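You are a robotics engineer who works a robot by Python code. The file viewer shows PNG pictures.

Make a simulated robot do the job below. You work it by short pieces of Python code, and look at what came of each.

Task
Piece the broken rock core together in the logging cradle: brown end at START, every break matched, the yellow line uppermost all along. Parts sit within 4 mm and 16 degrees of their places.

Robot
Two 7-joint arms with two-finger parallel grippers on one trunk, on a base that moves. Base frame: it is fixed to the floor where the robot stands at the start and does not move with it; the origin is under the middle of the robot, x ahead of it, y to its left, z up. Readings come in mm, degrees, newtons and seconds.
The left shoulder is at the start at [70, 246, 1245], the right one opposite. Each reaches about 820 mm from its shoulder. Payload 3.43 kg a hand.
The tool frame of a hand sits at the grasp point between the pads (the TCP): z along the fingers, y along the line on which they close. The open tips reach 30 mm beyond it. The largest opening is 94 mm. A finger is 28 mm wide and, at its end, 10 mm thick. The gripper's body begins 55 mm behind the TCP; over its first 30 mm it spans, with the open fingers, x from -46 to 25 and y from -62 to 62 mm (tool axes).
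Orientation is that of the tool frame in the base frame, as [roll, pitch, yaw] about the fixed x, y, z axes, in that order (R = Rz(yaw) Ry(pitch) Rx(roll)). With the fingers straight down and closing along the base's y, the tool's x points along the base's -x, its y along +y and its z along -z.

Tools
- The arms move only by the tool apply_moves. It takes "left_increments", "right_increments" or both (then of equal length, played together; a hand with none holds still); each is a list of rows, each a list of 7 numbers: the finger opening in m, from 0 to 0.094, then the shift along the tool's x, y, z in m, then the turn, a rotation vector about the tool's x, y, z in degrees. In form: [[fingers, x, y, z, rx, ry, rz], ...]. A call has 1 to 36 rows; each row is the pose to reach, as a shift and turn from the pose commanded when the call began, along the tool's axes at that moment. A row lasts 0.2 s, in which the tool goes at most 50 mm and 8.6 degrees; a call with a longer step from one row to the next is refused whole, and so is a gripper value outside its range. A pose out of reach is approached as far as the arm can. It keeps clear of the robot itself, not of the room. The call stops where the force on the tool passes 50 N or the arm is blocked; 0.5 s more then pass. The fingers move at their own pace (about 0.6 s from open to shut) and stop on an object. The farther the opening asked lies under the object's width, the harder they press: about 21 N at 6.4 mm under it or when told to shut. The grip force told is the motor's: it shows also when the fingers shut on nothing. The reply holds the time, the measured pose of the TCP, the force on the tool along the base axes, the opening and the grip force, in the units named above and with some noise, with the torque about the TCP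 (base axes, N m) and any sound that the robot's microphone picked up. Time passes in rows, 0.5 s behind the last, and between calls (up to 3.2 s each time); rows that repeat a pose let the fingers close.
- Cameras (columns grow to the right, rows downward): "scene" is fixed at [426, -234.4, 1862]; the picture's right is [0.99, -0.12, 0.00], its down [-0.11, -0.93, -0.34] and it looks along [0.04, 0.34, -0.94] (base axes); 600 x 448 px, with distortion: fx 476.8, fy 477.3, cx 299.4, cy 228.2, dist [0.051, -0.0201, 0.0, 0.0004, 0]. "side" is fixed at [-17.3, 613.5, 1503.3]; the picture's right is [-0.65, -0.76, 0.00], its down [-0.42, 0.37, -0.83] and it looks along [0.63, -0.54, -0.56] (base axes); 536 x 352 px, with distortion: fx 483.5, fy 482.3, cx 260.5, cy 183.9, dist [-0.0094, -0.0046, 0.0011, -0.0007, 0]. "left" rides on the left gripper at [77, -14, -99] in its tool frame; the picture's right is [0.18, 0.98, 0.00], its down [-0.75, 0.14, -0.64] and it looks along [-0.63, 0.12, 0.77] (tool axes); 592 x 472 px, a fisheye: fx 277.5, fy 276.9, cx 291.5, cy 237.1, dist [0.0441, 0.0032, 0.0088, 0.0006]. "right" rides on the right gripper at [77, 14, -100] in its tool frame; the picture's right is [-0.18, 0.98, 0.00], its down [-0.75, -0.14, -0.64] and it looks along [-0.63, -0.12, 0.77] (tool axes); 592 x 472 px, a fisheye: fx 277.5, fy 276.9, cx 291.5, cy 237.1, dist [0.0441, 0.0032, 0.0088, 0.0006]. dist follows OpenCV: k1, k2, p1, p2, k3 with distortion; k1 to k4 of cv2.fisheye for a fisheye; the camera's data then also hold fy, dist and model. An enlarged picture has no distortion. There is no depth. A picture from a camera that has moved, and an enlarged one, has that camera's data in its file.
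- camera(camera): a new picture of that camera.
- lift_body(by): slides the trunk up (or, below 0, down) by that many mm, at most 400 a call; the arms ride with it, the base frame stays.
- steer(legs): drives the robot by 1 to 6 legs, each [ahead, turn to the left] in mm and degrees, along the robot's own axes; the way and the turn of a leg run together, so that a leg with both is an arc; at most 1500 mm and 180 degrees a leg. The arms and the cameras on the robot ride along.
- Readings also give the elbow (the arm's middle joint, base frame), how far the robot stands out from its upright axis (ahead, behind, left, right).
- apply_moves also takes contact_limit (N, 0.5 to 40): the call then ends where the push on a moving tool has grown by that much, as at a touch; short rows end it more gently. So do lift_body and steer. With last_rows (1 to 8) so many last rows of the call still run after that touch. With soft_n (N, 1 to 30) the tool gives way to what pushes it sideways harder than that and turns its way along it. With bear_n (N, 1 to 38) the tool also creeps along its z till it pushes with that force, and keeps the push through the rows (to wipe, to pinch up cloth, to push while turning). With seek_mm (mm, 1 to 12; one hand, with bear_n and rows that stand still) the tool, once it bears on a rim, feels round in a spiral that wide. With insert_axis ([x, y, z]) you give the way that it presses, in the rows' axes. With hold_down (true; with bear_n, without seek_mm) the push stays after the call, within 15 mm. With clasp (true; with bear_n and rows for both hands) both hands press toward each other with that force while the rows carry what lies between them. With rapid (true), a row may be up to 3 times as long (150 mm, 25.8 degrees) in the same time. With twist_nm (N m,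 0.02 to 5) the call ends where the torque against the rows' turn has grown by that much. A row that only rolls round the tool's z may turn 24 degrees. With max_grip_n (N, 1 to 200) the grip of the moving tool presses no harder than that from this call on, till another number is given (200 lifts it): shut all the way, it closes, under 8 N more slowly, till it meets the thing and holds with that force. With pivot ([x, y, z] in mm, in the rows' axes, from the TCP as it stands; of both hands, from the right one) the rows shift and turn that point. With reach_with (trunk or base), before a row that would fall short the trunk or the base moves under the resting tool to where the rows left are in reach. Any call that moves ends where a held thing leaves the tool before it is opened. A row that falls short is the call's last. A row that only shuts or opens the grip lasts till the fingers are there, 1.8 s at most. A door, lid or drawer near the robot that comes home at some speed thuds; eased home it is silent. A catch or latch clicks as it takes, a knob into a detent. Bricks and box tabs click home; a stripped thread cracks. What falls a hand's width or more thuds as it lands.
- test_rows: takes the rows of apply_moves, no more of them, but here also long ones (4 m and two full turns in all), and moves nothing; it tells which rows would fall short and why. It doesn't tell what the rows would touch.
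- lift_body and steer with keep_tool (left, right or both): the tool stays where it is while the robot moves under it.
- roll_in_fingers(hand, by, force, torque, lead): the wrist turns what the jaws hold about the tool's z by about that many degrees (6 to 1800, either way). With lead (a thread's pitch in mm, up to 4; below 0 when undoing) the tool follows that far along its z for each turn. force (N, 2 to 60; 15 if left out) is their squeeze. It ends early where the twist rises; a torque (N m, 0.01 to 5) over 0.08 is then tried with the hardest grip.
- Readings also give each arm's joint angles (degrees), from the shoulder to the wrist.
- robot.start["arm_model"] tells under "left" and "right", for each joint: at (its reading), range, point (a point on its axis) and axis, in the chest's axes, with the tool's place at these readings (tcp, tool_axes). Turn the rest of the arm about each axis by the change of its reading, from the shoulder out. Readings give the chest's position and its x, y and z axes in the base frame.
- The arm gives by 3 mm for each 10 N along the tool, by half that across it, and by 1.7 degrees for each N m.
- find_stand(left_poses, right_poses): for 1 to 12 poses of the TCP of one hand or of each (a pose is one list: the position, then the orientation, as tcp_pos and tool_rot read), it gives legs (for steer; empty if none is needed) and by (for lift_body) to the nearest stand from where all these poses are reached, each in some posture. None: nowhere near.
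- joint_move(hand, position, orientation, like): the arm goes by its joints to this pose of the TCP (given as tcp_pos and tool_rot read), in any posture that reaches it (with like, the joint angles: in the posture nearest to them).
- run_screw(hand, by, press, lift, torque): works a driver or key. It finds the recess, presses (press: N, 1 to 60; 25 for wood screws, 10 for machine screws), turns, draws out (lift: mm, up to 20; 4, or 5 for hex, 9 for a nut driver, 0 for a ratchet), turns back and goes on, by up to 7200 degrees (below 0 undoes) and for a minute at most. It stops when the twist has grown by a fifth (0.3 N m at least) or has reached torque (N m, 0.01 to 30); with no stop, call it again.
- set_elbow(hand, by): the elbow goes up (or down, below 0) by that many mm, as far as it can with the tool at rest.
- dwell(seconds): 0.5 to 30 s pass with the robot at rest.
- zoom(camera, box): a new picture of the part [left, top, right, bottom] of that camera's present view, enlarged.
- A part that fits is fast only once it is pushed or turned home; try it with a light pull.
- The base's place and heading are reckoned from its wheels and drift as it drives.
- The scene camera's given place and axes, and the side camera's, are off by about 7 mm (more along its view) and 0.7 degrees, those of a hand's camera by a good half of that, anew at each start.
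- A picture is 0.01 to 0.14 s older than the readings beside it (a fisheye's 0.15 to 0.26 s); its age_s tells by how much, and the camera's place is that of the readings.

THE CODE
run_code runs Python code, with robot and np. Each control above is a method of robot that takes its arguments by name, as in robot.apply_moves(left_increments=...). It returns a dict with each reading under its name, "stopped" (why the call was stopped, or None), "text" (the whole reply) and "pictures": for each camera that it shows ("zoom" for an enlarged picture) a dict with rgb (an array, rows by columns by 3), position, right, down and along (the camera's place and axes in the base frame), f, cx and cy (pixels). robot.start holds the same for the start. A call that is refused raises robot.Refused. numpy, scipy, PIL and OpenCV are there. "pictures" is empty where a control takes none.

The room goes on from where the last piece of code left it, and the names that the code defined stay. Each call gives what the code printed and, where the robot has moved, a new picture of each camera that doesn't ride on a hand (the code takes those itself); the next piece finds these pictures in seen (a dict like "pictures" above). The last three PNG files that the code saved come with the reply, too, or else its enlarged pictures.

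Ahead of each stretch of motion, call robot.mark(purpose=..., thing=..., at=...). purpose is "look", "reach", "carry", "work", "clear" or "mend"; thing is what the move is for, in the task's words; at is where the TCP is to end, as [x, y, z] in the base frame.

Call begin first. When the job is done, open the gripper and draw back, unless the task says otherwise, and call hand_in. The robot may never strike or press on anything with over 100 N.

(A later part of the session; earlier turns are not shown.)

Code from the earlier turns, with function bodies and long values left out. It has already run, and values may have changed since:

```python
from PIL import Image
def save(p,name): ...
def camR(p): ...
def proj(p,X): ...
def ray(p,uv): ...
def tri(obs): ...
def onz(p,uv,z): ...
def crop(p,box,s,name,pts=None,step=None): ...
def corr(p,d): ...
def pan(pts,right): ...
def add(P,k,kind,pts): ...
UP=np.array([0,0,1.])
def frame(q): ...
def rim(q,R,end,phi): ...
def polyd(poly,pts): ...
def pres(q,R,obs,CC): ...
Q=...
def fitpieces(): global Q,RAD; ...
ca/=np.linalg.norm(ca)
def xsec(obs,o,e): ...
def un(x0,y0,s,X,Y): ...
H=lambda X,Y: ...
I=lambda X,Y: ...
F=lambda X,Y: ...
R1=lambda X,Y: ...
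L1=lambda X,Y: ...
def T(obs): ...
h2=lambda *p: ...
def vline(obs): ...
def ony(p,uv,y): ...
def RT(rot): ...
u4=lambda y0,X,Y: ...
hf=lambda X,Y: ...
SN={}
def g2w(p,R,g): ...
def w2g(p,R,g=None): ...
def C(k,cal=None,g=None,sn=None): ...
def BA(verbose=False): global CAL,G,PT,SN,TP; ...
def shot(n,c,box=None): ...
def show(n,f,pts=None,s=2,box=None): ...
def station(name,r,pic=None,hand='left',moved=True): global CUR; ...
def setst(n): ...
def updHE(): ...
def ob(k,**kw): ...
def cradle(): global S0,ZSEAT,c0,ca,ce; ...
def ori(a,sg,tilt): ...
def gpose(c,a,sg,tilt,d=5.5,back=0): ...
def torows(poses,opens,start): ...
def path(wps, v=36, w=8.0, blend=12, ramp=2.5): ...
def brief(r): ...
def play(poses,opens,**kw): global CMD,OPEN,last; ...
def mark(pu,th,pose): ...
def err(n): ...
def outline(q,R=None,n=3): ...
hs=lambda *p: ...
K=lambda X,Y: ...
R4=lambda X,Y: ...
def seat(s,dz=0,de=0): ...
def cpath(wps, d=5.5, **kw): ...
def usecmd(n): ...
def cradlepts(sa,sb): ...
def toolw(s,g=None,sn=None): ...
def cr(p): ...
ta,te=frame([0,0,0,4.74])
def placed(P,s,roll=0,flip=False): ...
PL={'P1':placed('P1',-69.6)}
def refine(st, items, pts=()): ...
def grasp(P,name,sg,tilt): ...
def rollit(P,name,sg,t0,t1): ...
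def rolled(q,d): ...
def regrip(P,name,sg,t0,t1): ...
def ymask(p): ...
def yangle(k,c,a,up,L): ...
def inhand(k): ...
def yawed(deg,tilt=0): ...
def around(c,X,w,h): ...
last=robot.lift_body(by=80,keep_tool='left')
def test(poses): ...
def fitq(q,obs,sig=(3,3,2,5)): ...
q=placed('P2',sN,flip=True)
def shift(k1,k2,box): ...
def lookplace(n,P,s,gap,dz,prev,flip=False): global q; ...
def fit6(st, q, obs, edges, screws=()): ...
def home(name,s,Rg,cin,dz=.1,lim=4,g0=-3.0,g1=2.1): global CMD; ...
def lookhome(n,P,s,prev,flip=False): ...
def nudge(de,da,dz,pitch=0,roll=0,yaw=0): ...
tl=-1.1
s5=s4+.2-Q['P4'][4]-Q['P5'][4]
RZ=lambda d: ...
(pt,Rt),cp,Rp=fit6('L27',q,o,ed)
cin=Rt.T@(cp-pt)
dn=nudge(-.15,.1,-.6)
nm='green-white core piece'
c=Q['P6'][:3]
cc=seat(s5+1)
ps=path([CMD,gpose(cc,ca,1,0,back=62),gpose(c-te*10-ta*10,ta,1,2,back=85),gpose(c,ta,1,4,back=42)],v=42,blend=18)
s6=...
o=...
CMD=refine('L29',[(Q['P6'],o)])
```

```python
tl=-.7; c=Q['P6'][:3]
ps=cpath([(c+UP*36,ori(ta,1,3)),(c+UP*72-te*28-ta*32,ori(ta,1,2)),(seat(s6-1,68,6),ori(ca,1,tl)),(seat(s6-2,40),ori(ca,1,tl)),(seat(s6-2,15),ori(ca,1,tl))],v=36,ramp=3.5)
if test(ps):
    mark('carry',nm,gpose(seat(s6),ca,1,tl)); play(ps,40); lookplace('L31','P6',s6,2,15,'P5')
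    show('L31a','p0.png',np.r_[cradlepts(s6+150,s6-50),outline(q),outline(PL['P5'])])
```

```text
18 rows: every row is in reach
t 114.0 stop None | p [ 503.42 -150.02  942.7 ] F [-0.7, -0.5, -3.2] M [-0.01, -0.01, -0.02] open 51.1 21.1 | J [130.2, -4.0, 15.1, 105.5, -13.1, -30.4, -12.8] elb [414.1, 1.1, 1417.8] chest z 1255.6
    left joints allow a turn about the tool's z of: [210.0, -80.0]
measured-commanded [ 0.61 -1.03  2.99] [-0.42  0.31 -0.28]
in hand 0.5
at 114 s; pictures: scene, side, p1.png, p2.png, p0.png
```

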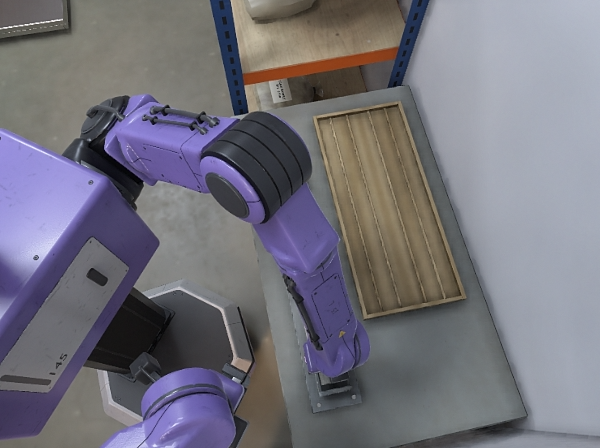

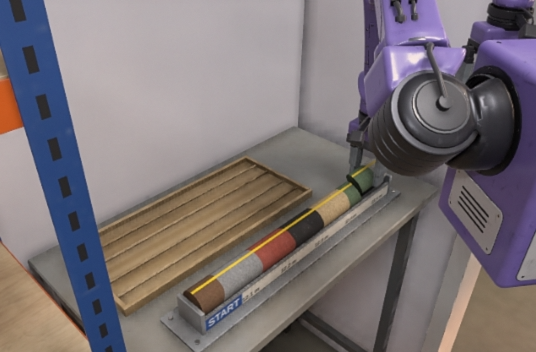

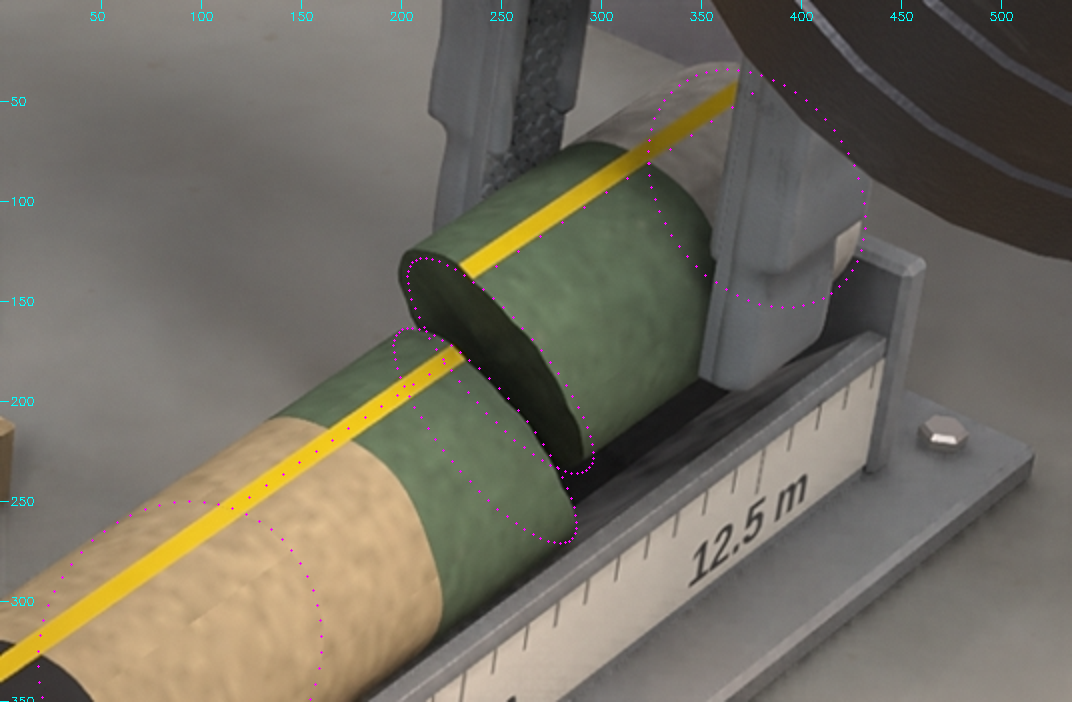

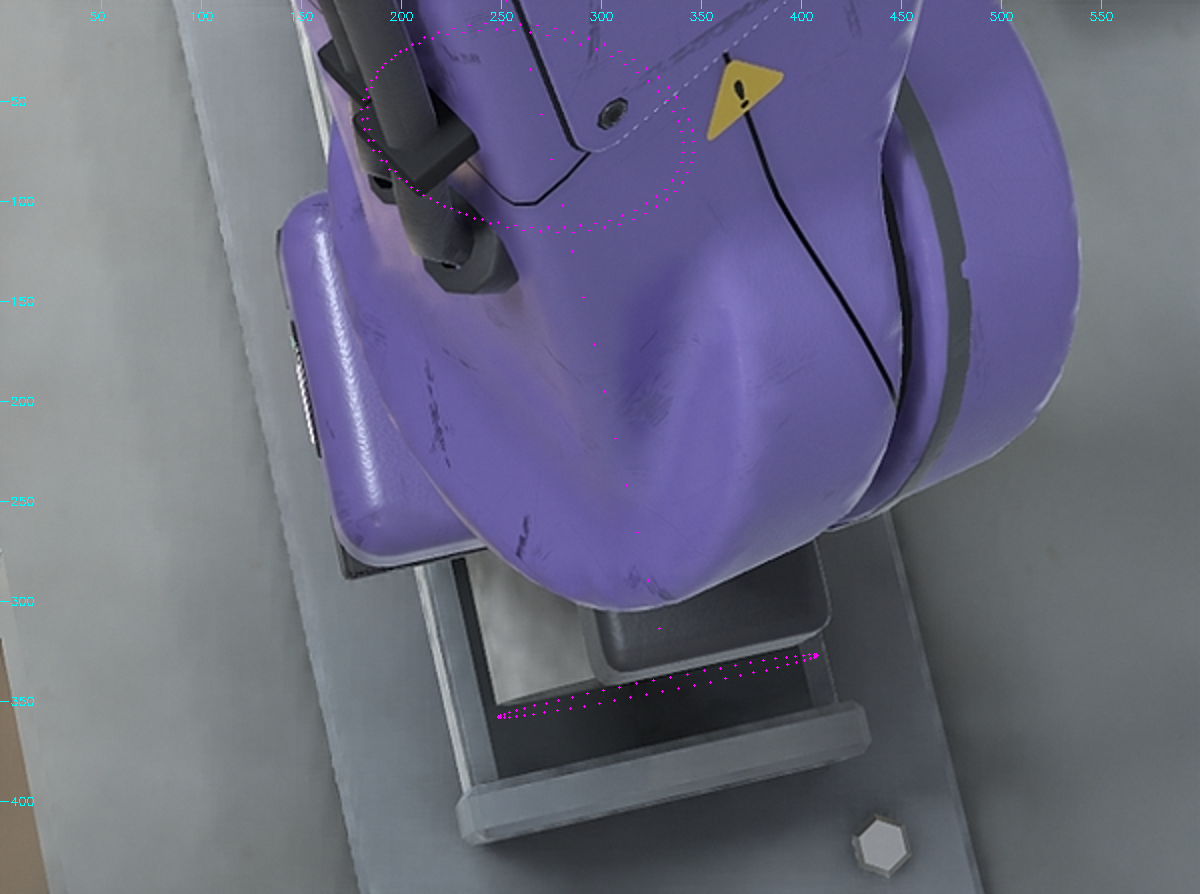

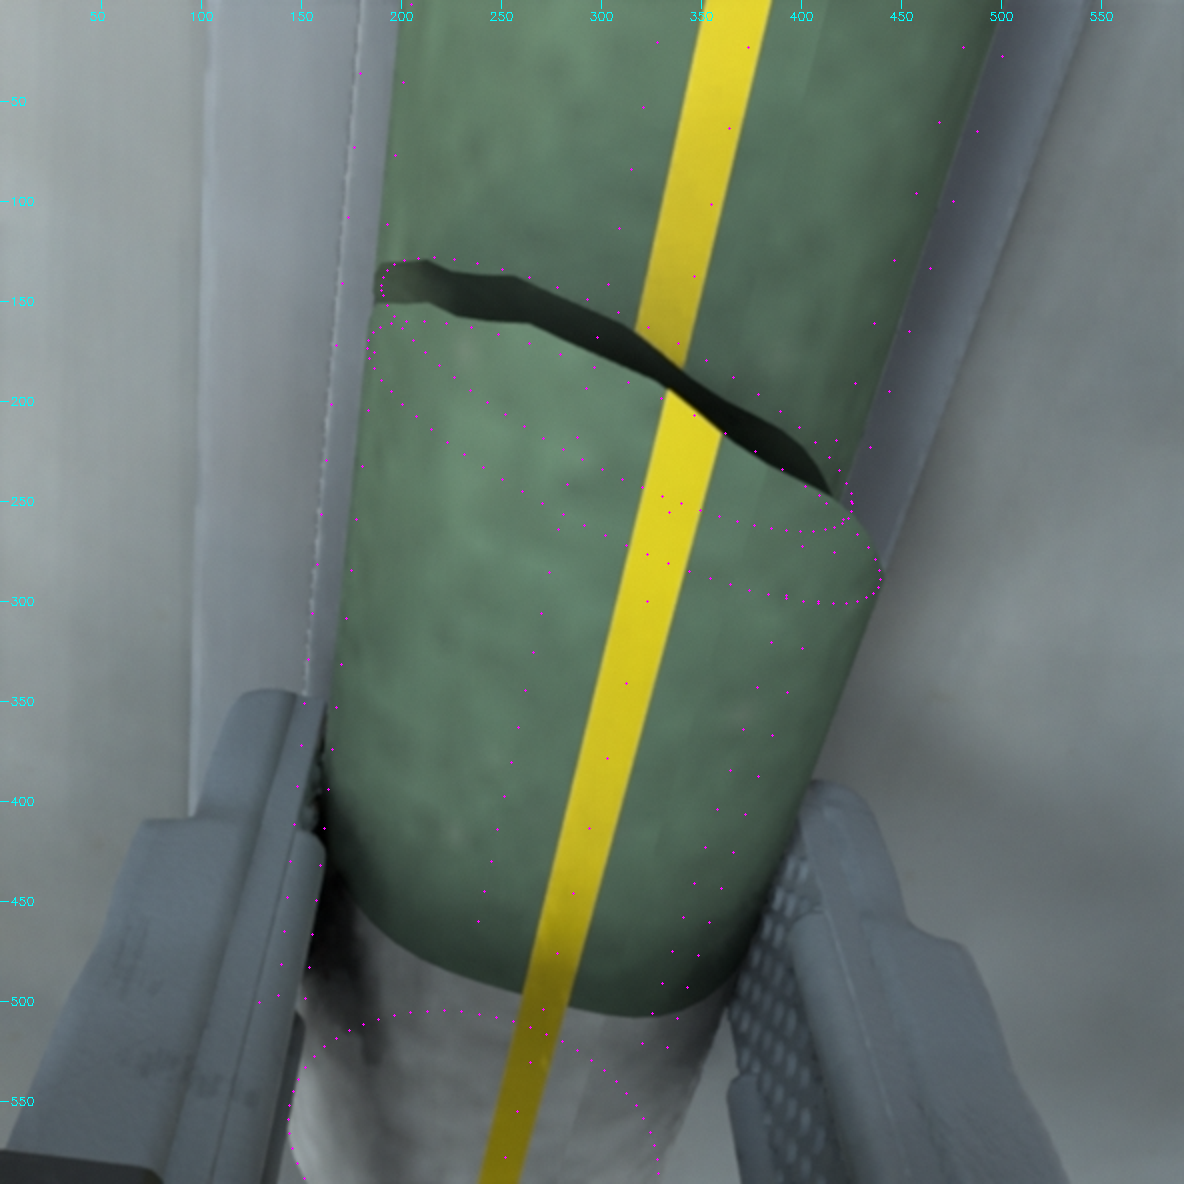

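```python
ed=[('L31a',-29.5,890.2,hs((361,10),(303,680)))]
pr=refine('L31',[(PL['P5'],[('L31a','yB',hs((659,349))),('L31a','sil',hs((398,10),(377,255),(998,10),(845,470)))])],ed)
o=[('L31a','A',hs((378,303),(430,303),(460,317),(530,324),(610,360),(770,467),(840,500),(882,575))),('L31a','yA',hs((695,411))),('L31a','sil',hs((366,345),(329,700),(872,620),(812,775),(660,1170),(289,1110))),
('L31s','yA',hs((467,270))),('L31s','A',hs((398,270),(415,249),(410,315),(520,325),(565,395),(584,455))),('L31s','sil',hs((430,237),(570,145),(680,73),(600,450),(698,383))),('L31s','B',hs((720,62),(858,245),(842,272))),
('L31c','B',hs((500,705),(590,685))),('L31c','sil',hs((467,565),(496,698)))]
(pt,Rt),cp,Rp=fit6('L31',q,o,ed)
cin=Rt.T@(cp-pt); print(cin,[yangle('L31'+k,cp,ca,UP,25) for k in 'as'])
if np.abs(cin-[0,0,24.5]).max()<2.5 and np.abs(cp-q[:3]).max()<3.5:
    CMD=(pt,Rt); home(nm,s6,ori(ca,1,tl),cin,dz=-.2,lim=5,g0=-2.6,g1=2.2); lookhome('L32','P6',s6,'P5')
    station('L32',last); usecmd('L32'); shot('L32a','left',[215,60,395,270]); show('L32a','p1.png')
```

```text
tool correction [ 0.71  1.23  2.61  0.04  0.04 -0.08] rms 0.8516990233360441
tool [ 0.62  0.61  1.06 -0.05  0.06 -0.01] piece e,a,z [0.44 1.73 2.14] pitch,roll,yaw [ 0.32 -0.69 -0.27] rms 0.7686093755156712
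[ 1.2  -0.19 23.41] [-0.2, 1.8]
5 rows: every row is in reach
t 115.2 stop None | p [ 502.52 -150.13  925.6 ] F [0.4, -0.7, -3.7] M [-0.04, 0.01, 0.03] open 51.1 20.7 | J [127.4, -5.1, 14.6, 103.9, -13.6, -28.7, -12.9] elb [420.7, -8.4, 1408.1] chest z 1255.6
    left joints allow a turn about the tool's z of: [200.0, -80.0]
t 117.1 stop None | p [ 502.51 -149.43  925.6 ] F [0.0, -3.3, -4.9] M [-0.02, 0.01, 0.04] open 51.1 21.1 | J [127.7, -4.8, 14.4, 104.6, -13.8, -28.1, -13.0] elb [420.4, -5.5, 1407.6] chest z 1255.6
    left joints allow a turn about the tool's z of: [200.0, -90.0]
rolls [0.6, 1.3, None, None]
at 117 s; pictures: scene, side, p0.png, p2.png, p1.png
```

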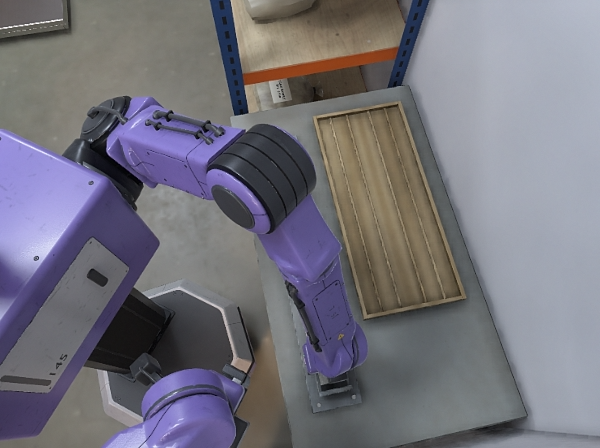

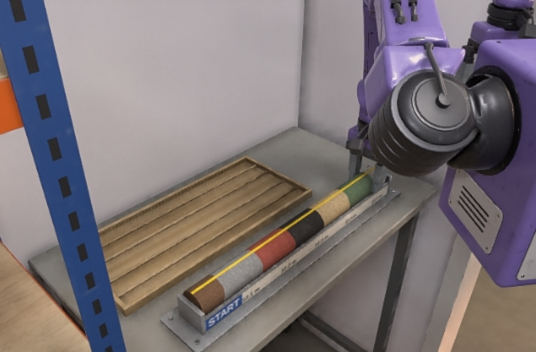

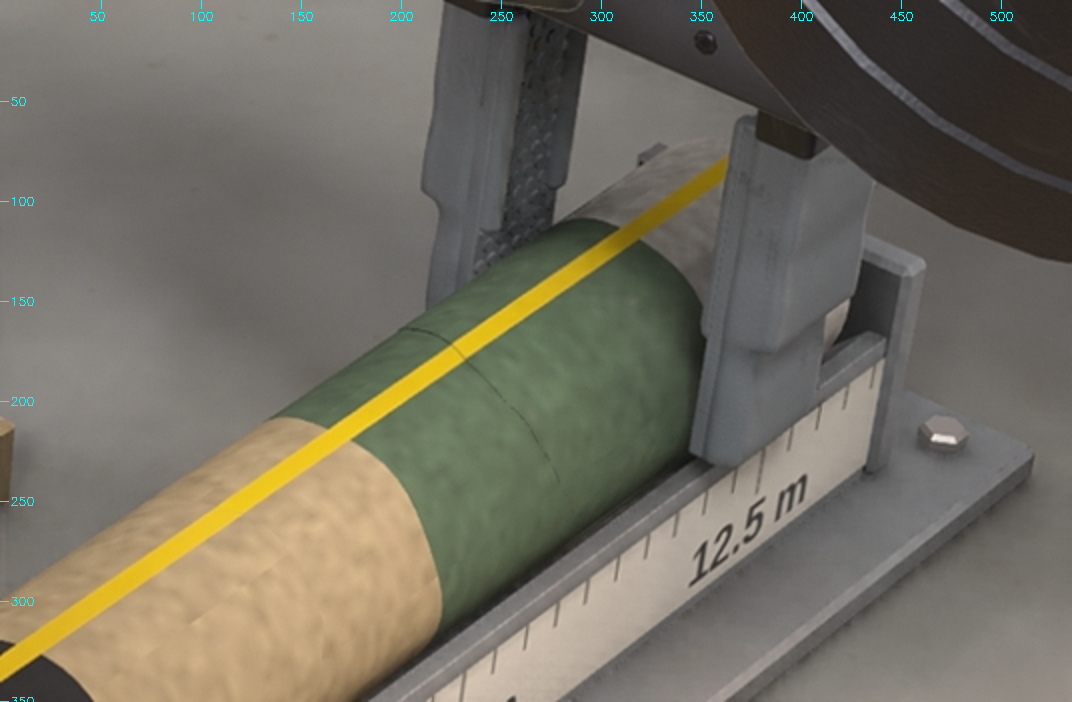

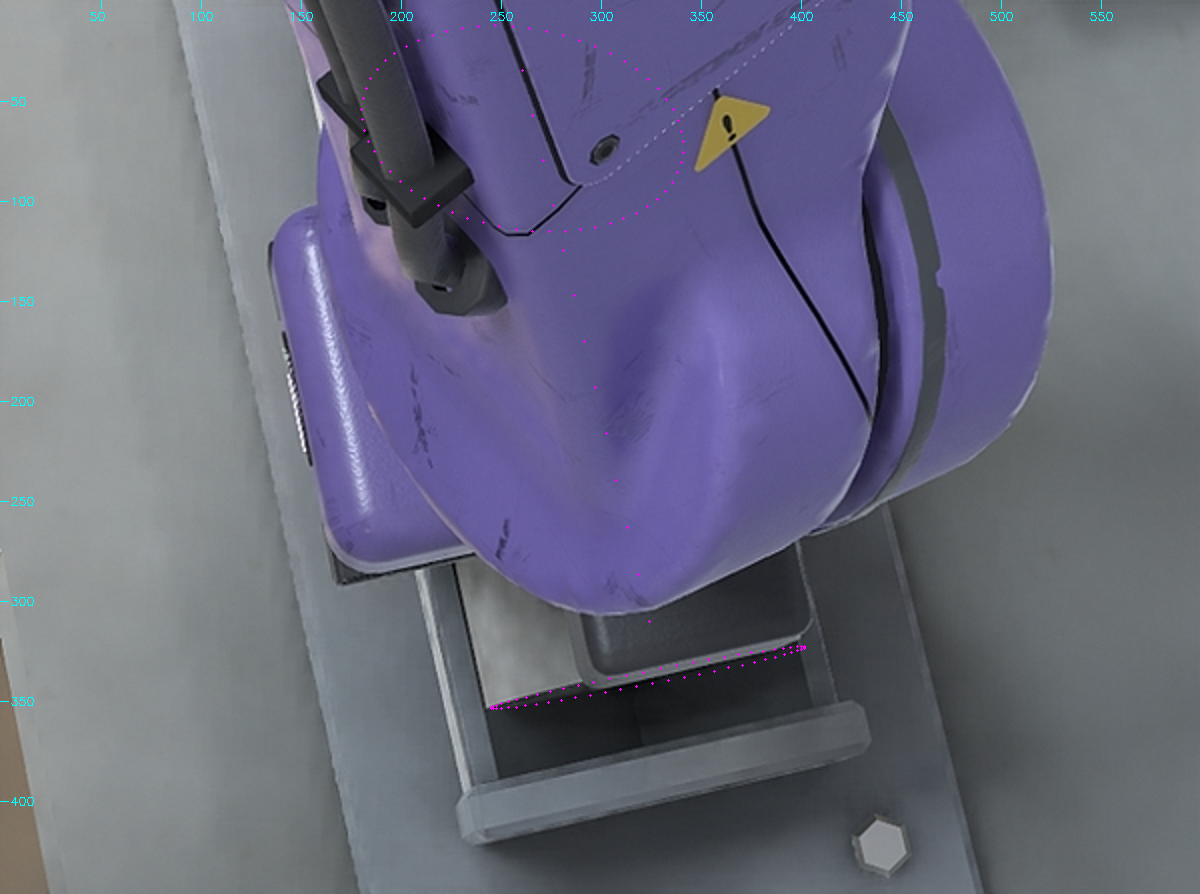

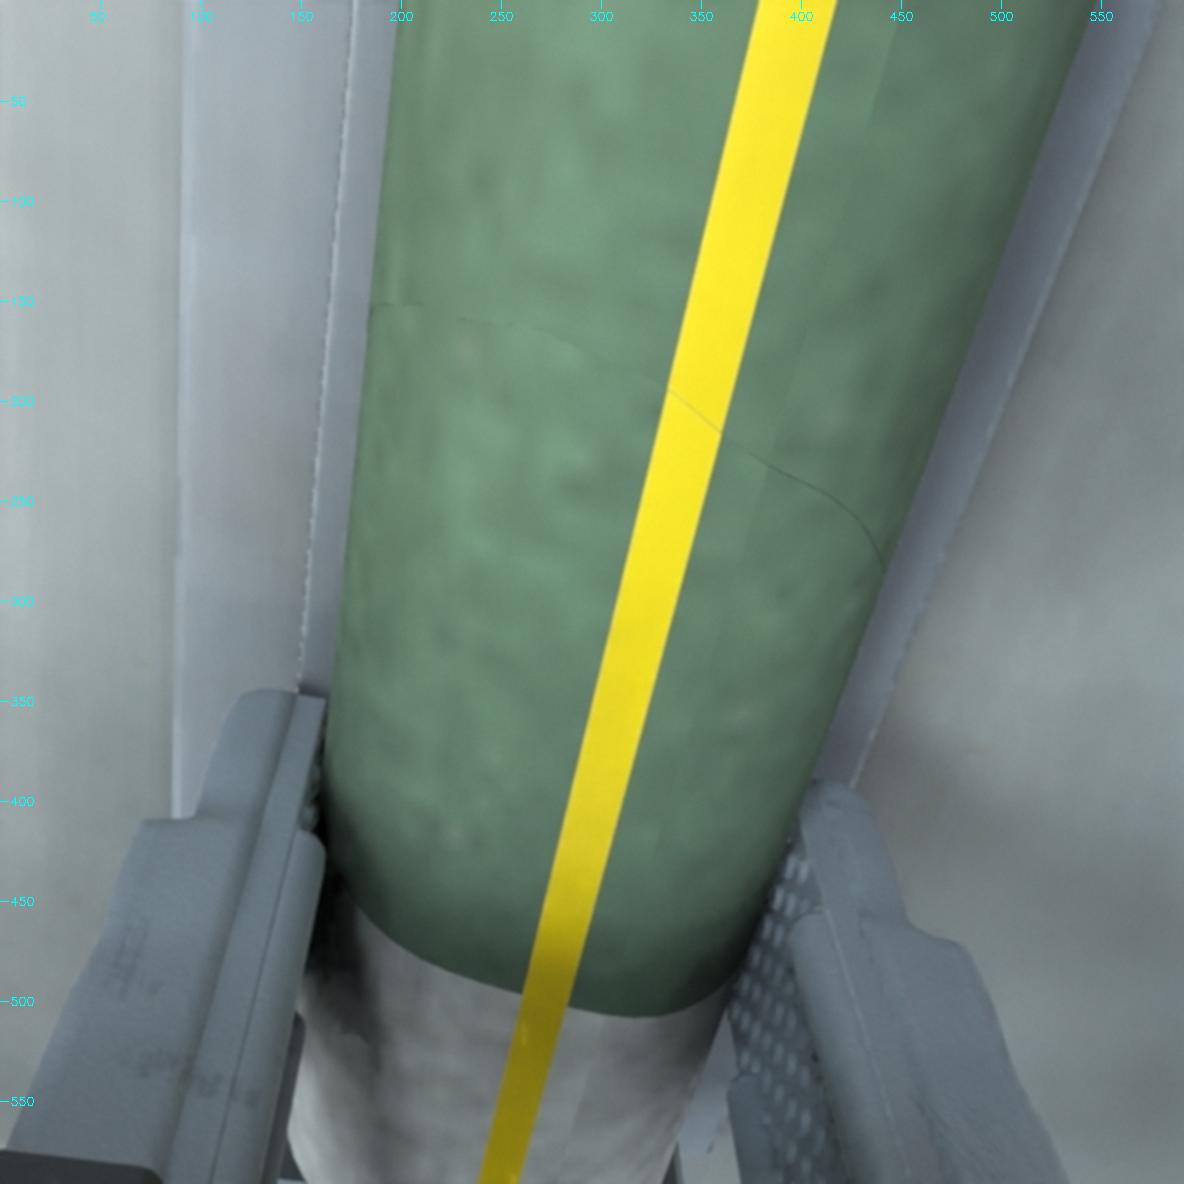

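```python
dn=nudge(0,-.3,-1.2); mark('carry',nm,dn); play([dn],40)
end=(np.array([630.,20,1070]),CMD[1])
mark('clear',nm,end); play([CMD],66)
ps=path([CMD,(CMD[0]+UP*75,CMD[1]),end],v=40,blend=22)
if test(ps): play(ps,list(np.minimum(94,66+4*np.arange(len(ps)))))
PL['P6']=placed('P6',s6)
ims={'side':[],'scene':[]}
for P in ['P1','P2','P3','P4','P5','P6']:
    out=[]
    for c_,wh in (('side',(90,61)),('scene',(100,75))):
        k='F'+P+c_; shot(k,c_,around(c_,PL[P][:3]+ca*15+UP*10,*wh)); ims[c_].append(show(k,None,outline(PL[P],n=6),s=1)); out.append(yangle(k,PL[P][:3],ca,UP,28))
    print(P,'line off top, side/scene:',out)
for i,c_ in enumerate(ims): Image.fromarray(np.vstack([np.hstack(ims[c_][j:j+2]) for j in (0,2,4)])).save(f'p{i}.png')
shot('Fall','side',[155,155,410,350]); show('Fall','p2.png')
```

```text
t 117.5 stop None | p [ 502.51 -149.33  925.7 ] F [-0.5, -4.0, -1.8] M [0.06, 0.1, 0.11] open 51.1 21.2 | J [127.6, -4.8, 14.4, 104.5, -13.7, -28.3, -13.0] elb [419.5, -4.4, 1407.2] chest z 1254.0
    left joints allow a turn about the tool's z of: [200.0, -90.0]
t 118.8 stop None | p [ 501.4  -147.64  926.4 ] F [0.1, -0.6, -0.5] M [-0.04, -0.03, -0.01] open 65.9 0.0 | J [127.6, -4.8, 14.5, 104.5, -13.6, -28.5, -12.9] elb [420.4, -7.1, 1409.2] chest z 1254.7
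    left_mean force: [-0.33, -0.64, -1.09]
    right_mean force: [0.12, -0.08, 0.35]
    left joints allow a turn about the tool's z of: [200.0, -80.0]
10 rows: every row is in reach
t 121.4 stop None | p [ 632.27   18.09 1068.7 ] F [0.5, 0.5, 0.0] M [-0.02, 0.01, 0.02] open 93.8 0.1 | J [151.4, 23.8, -1.8, 106.4, -14.3, -52.8, -30.9] elb [423.8, 168.4, 1474.7] chest z 1254.6
    left joints allow a turn about the tool's z of: [180.0, -220.0]
P1 line off top, side/scene: [-0.7, -0.3]
P2 line off top, side/scene: [-0.4, -0.5]
P3 line off top, side/scene: [0.0, -0.7]
P4 line off top, side/scene: [0.0, -0.7]
P5 line off top, side/scene: [0.8, -0.4]
P6 line off top, side/scene: [1.1, -0.4]
at 121 s; pictures: scene, side, p0.png, p1.png, p2.png
```

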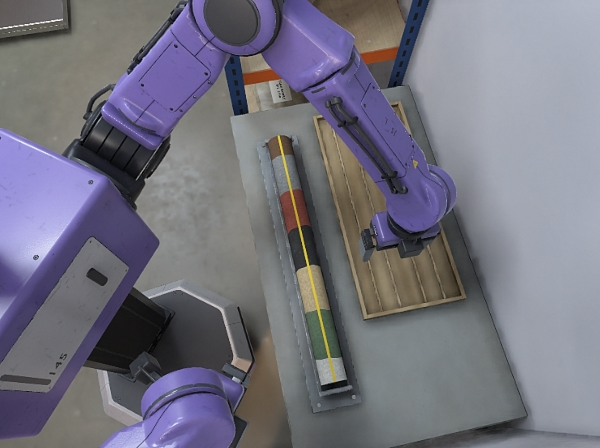

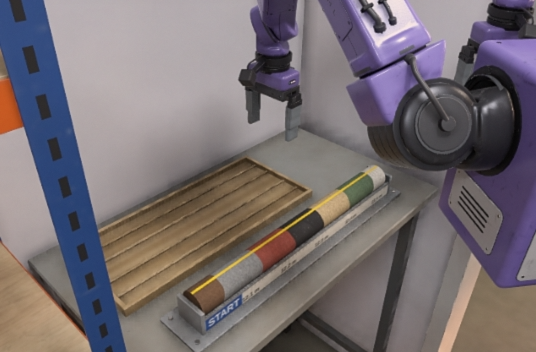

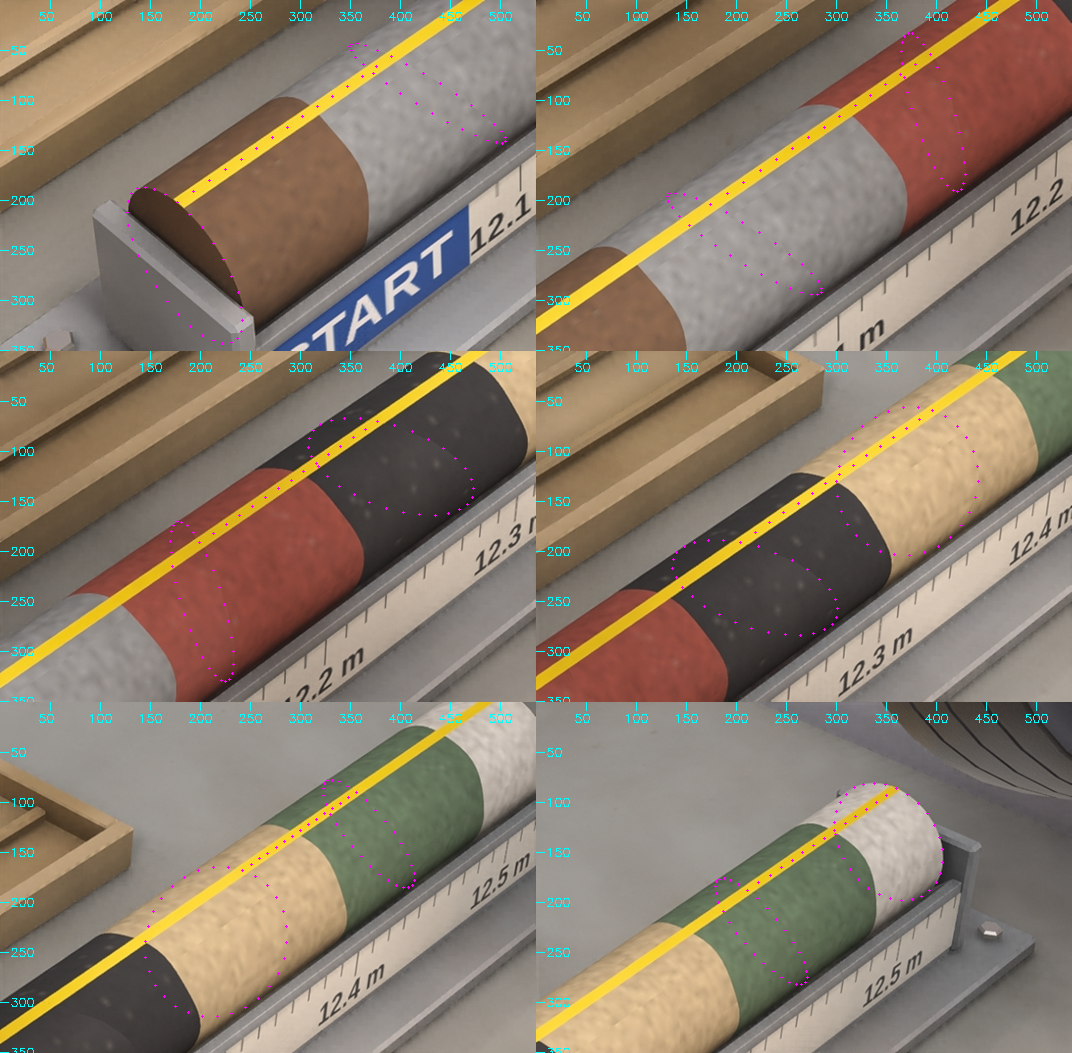

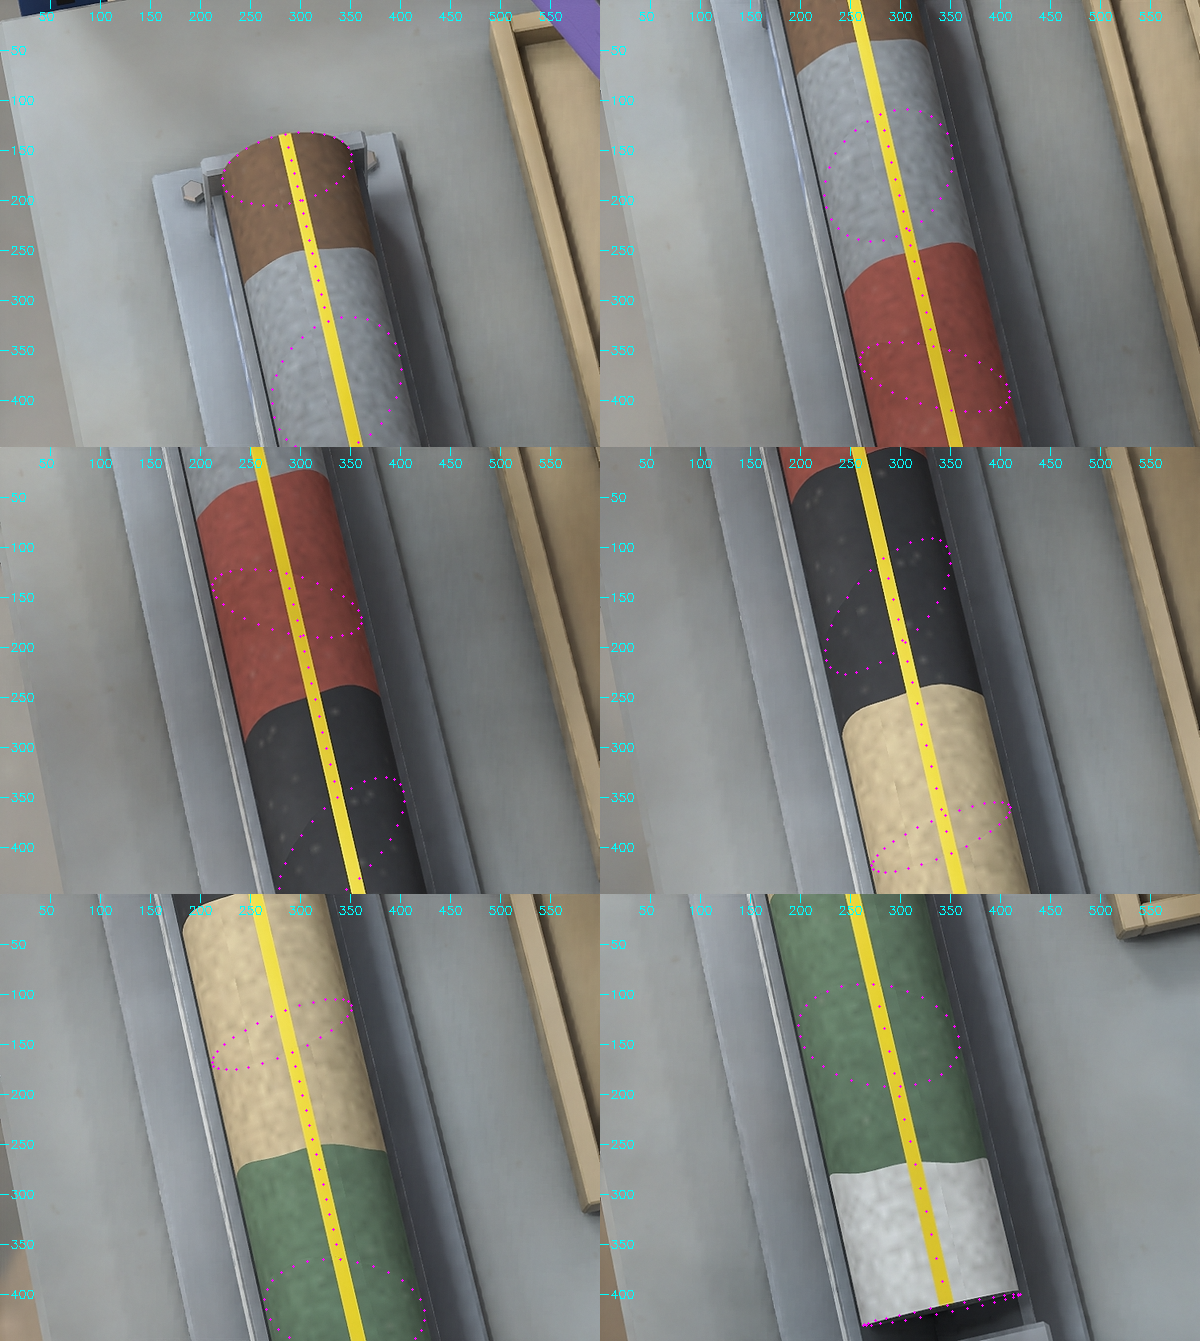

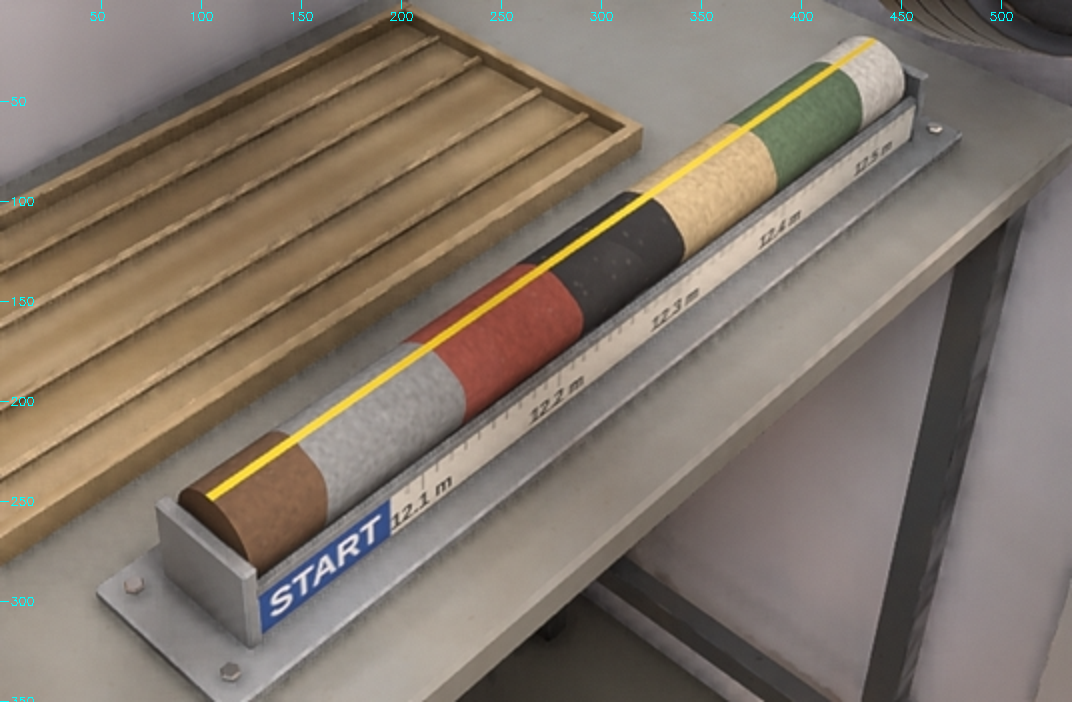

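Request:
hand_in()

```text
Handed in.
```

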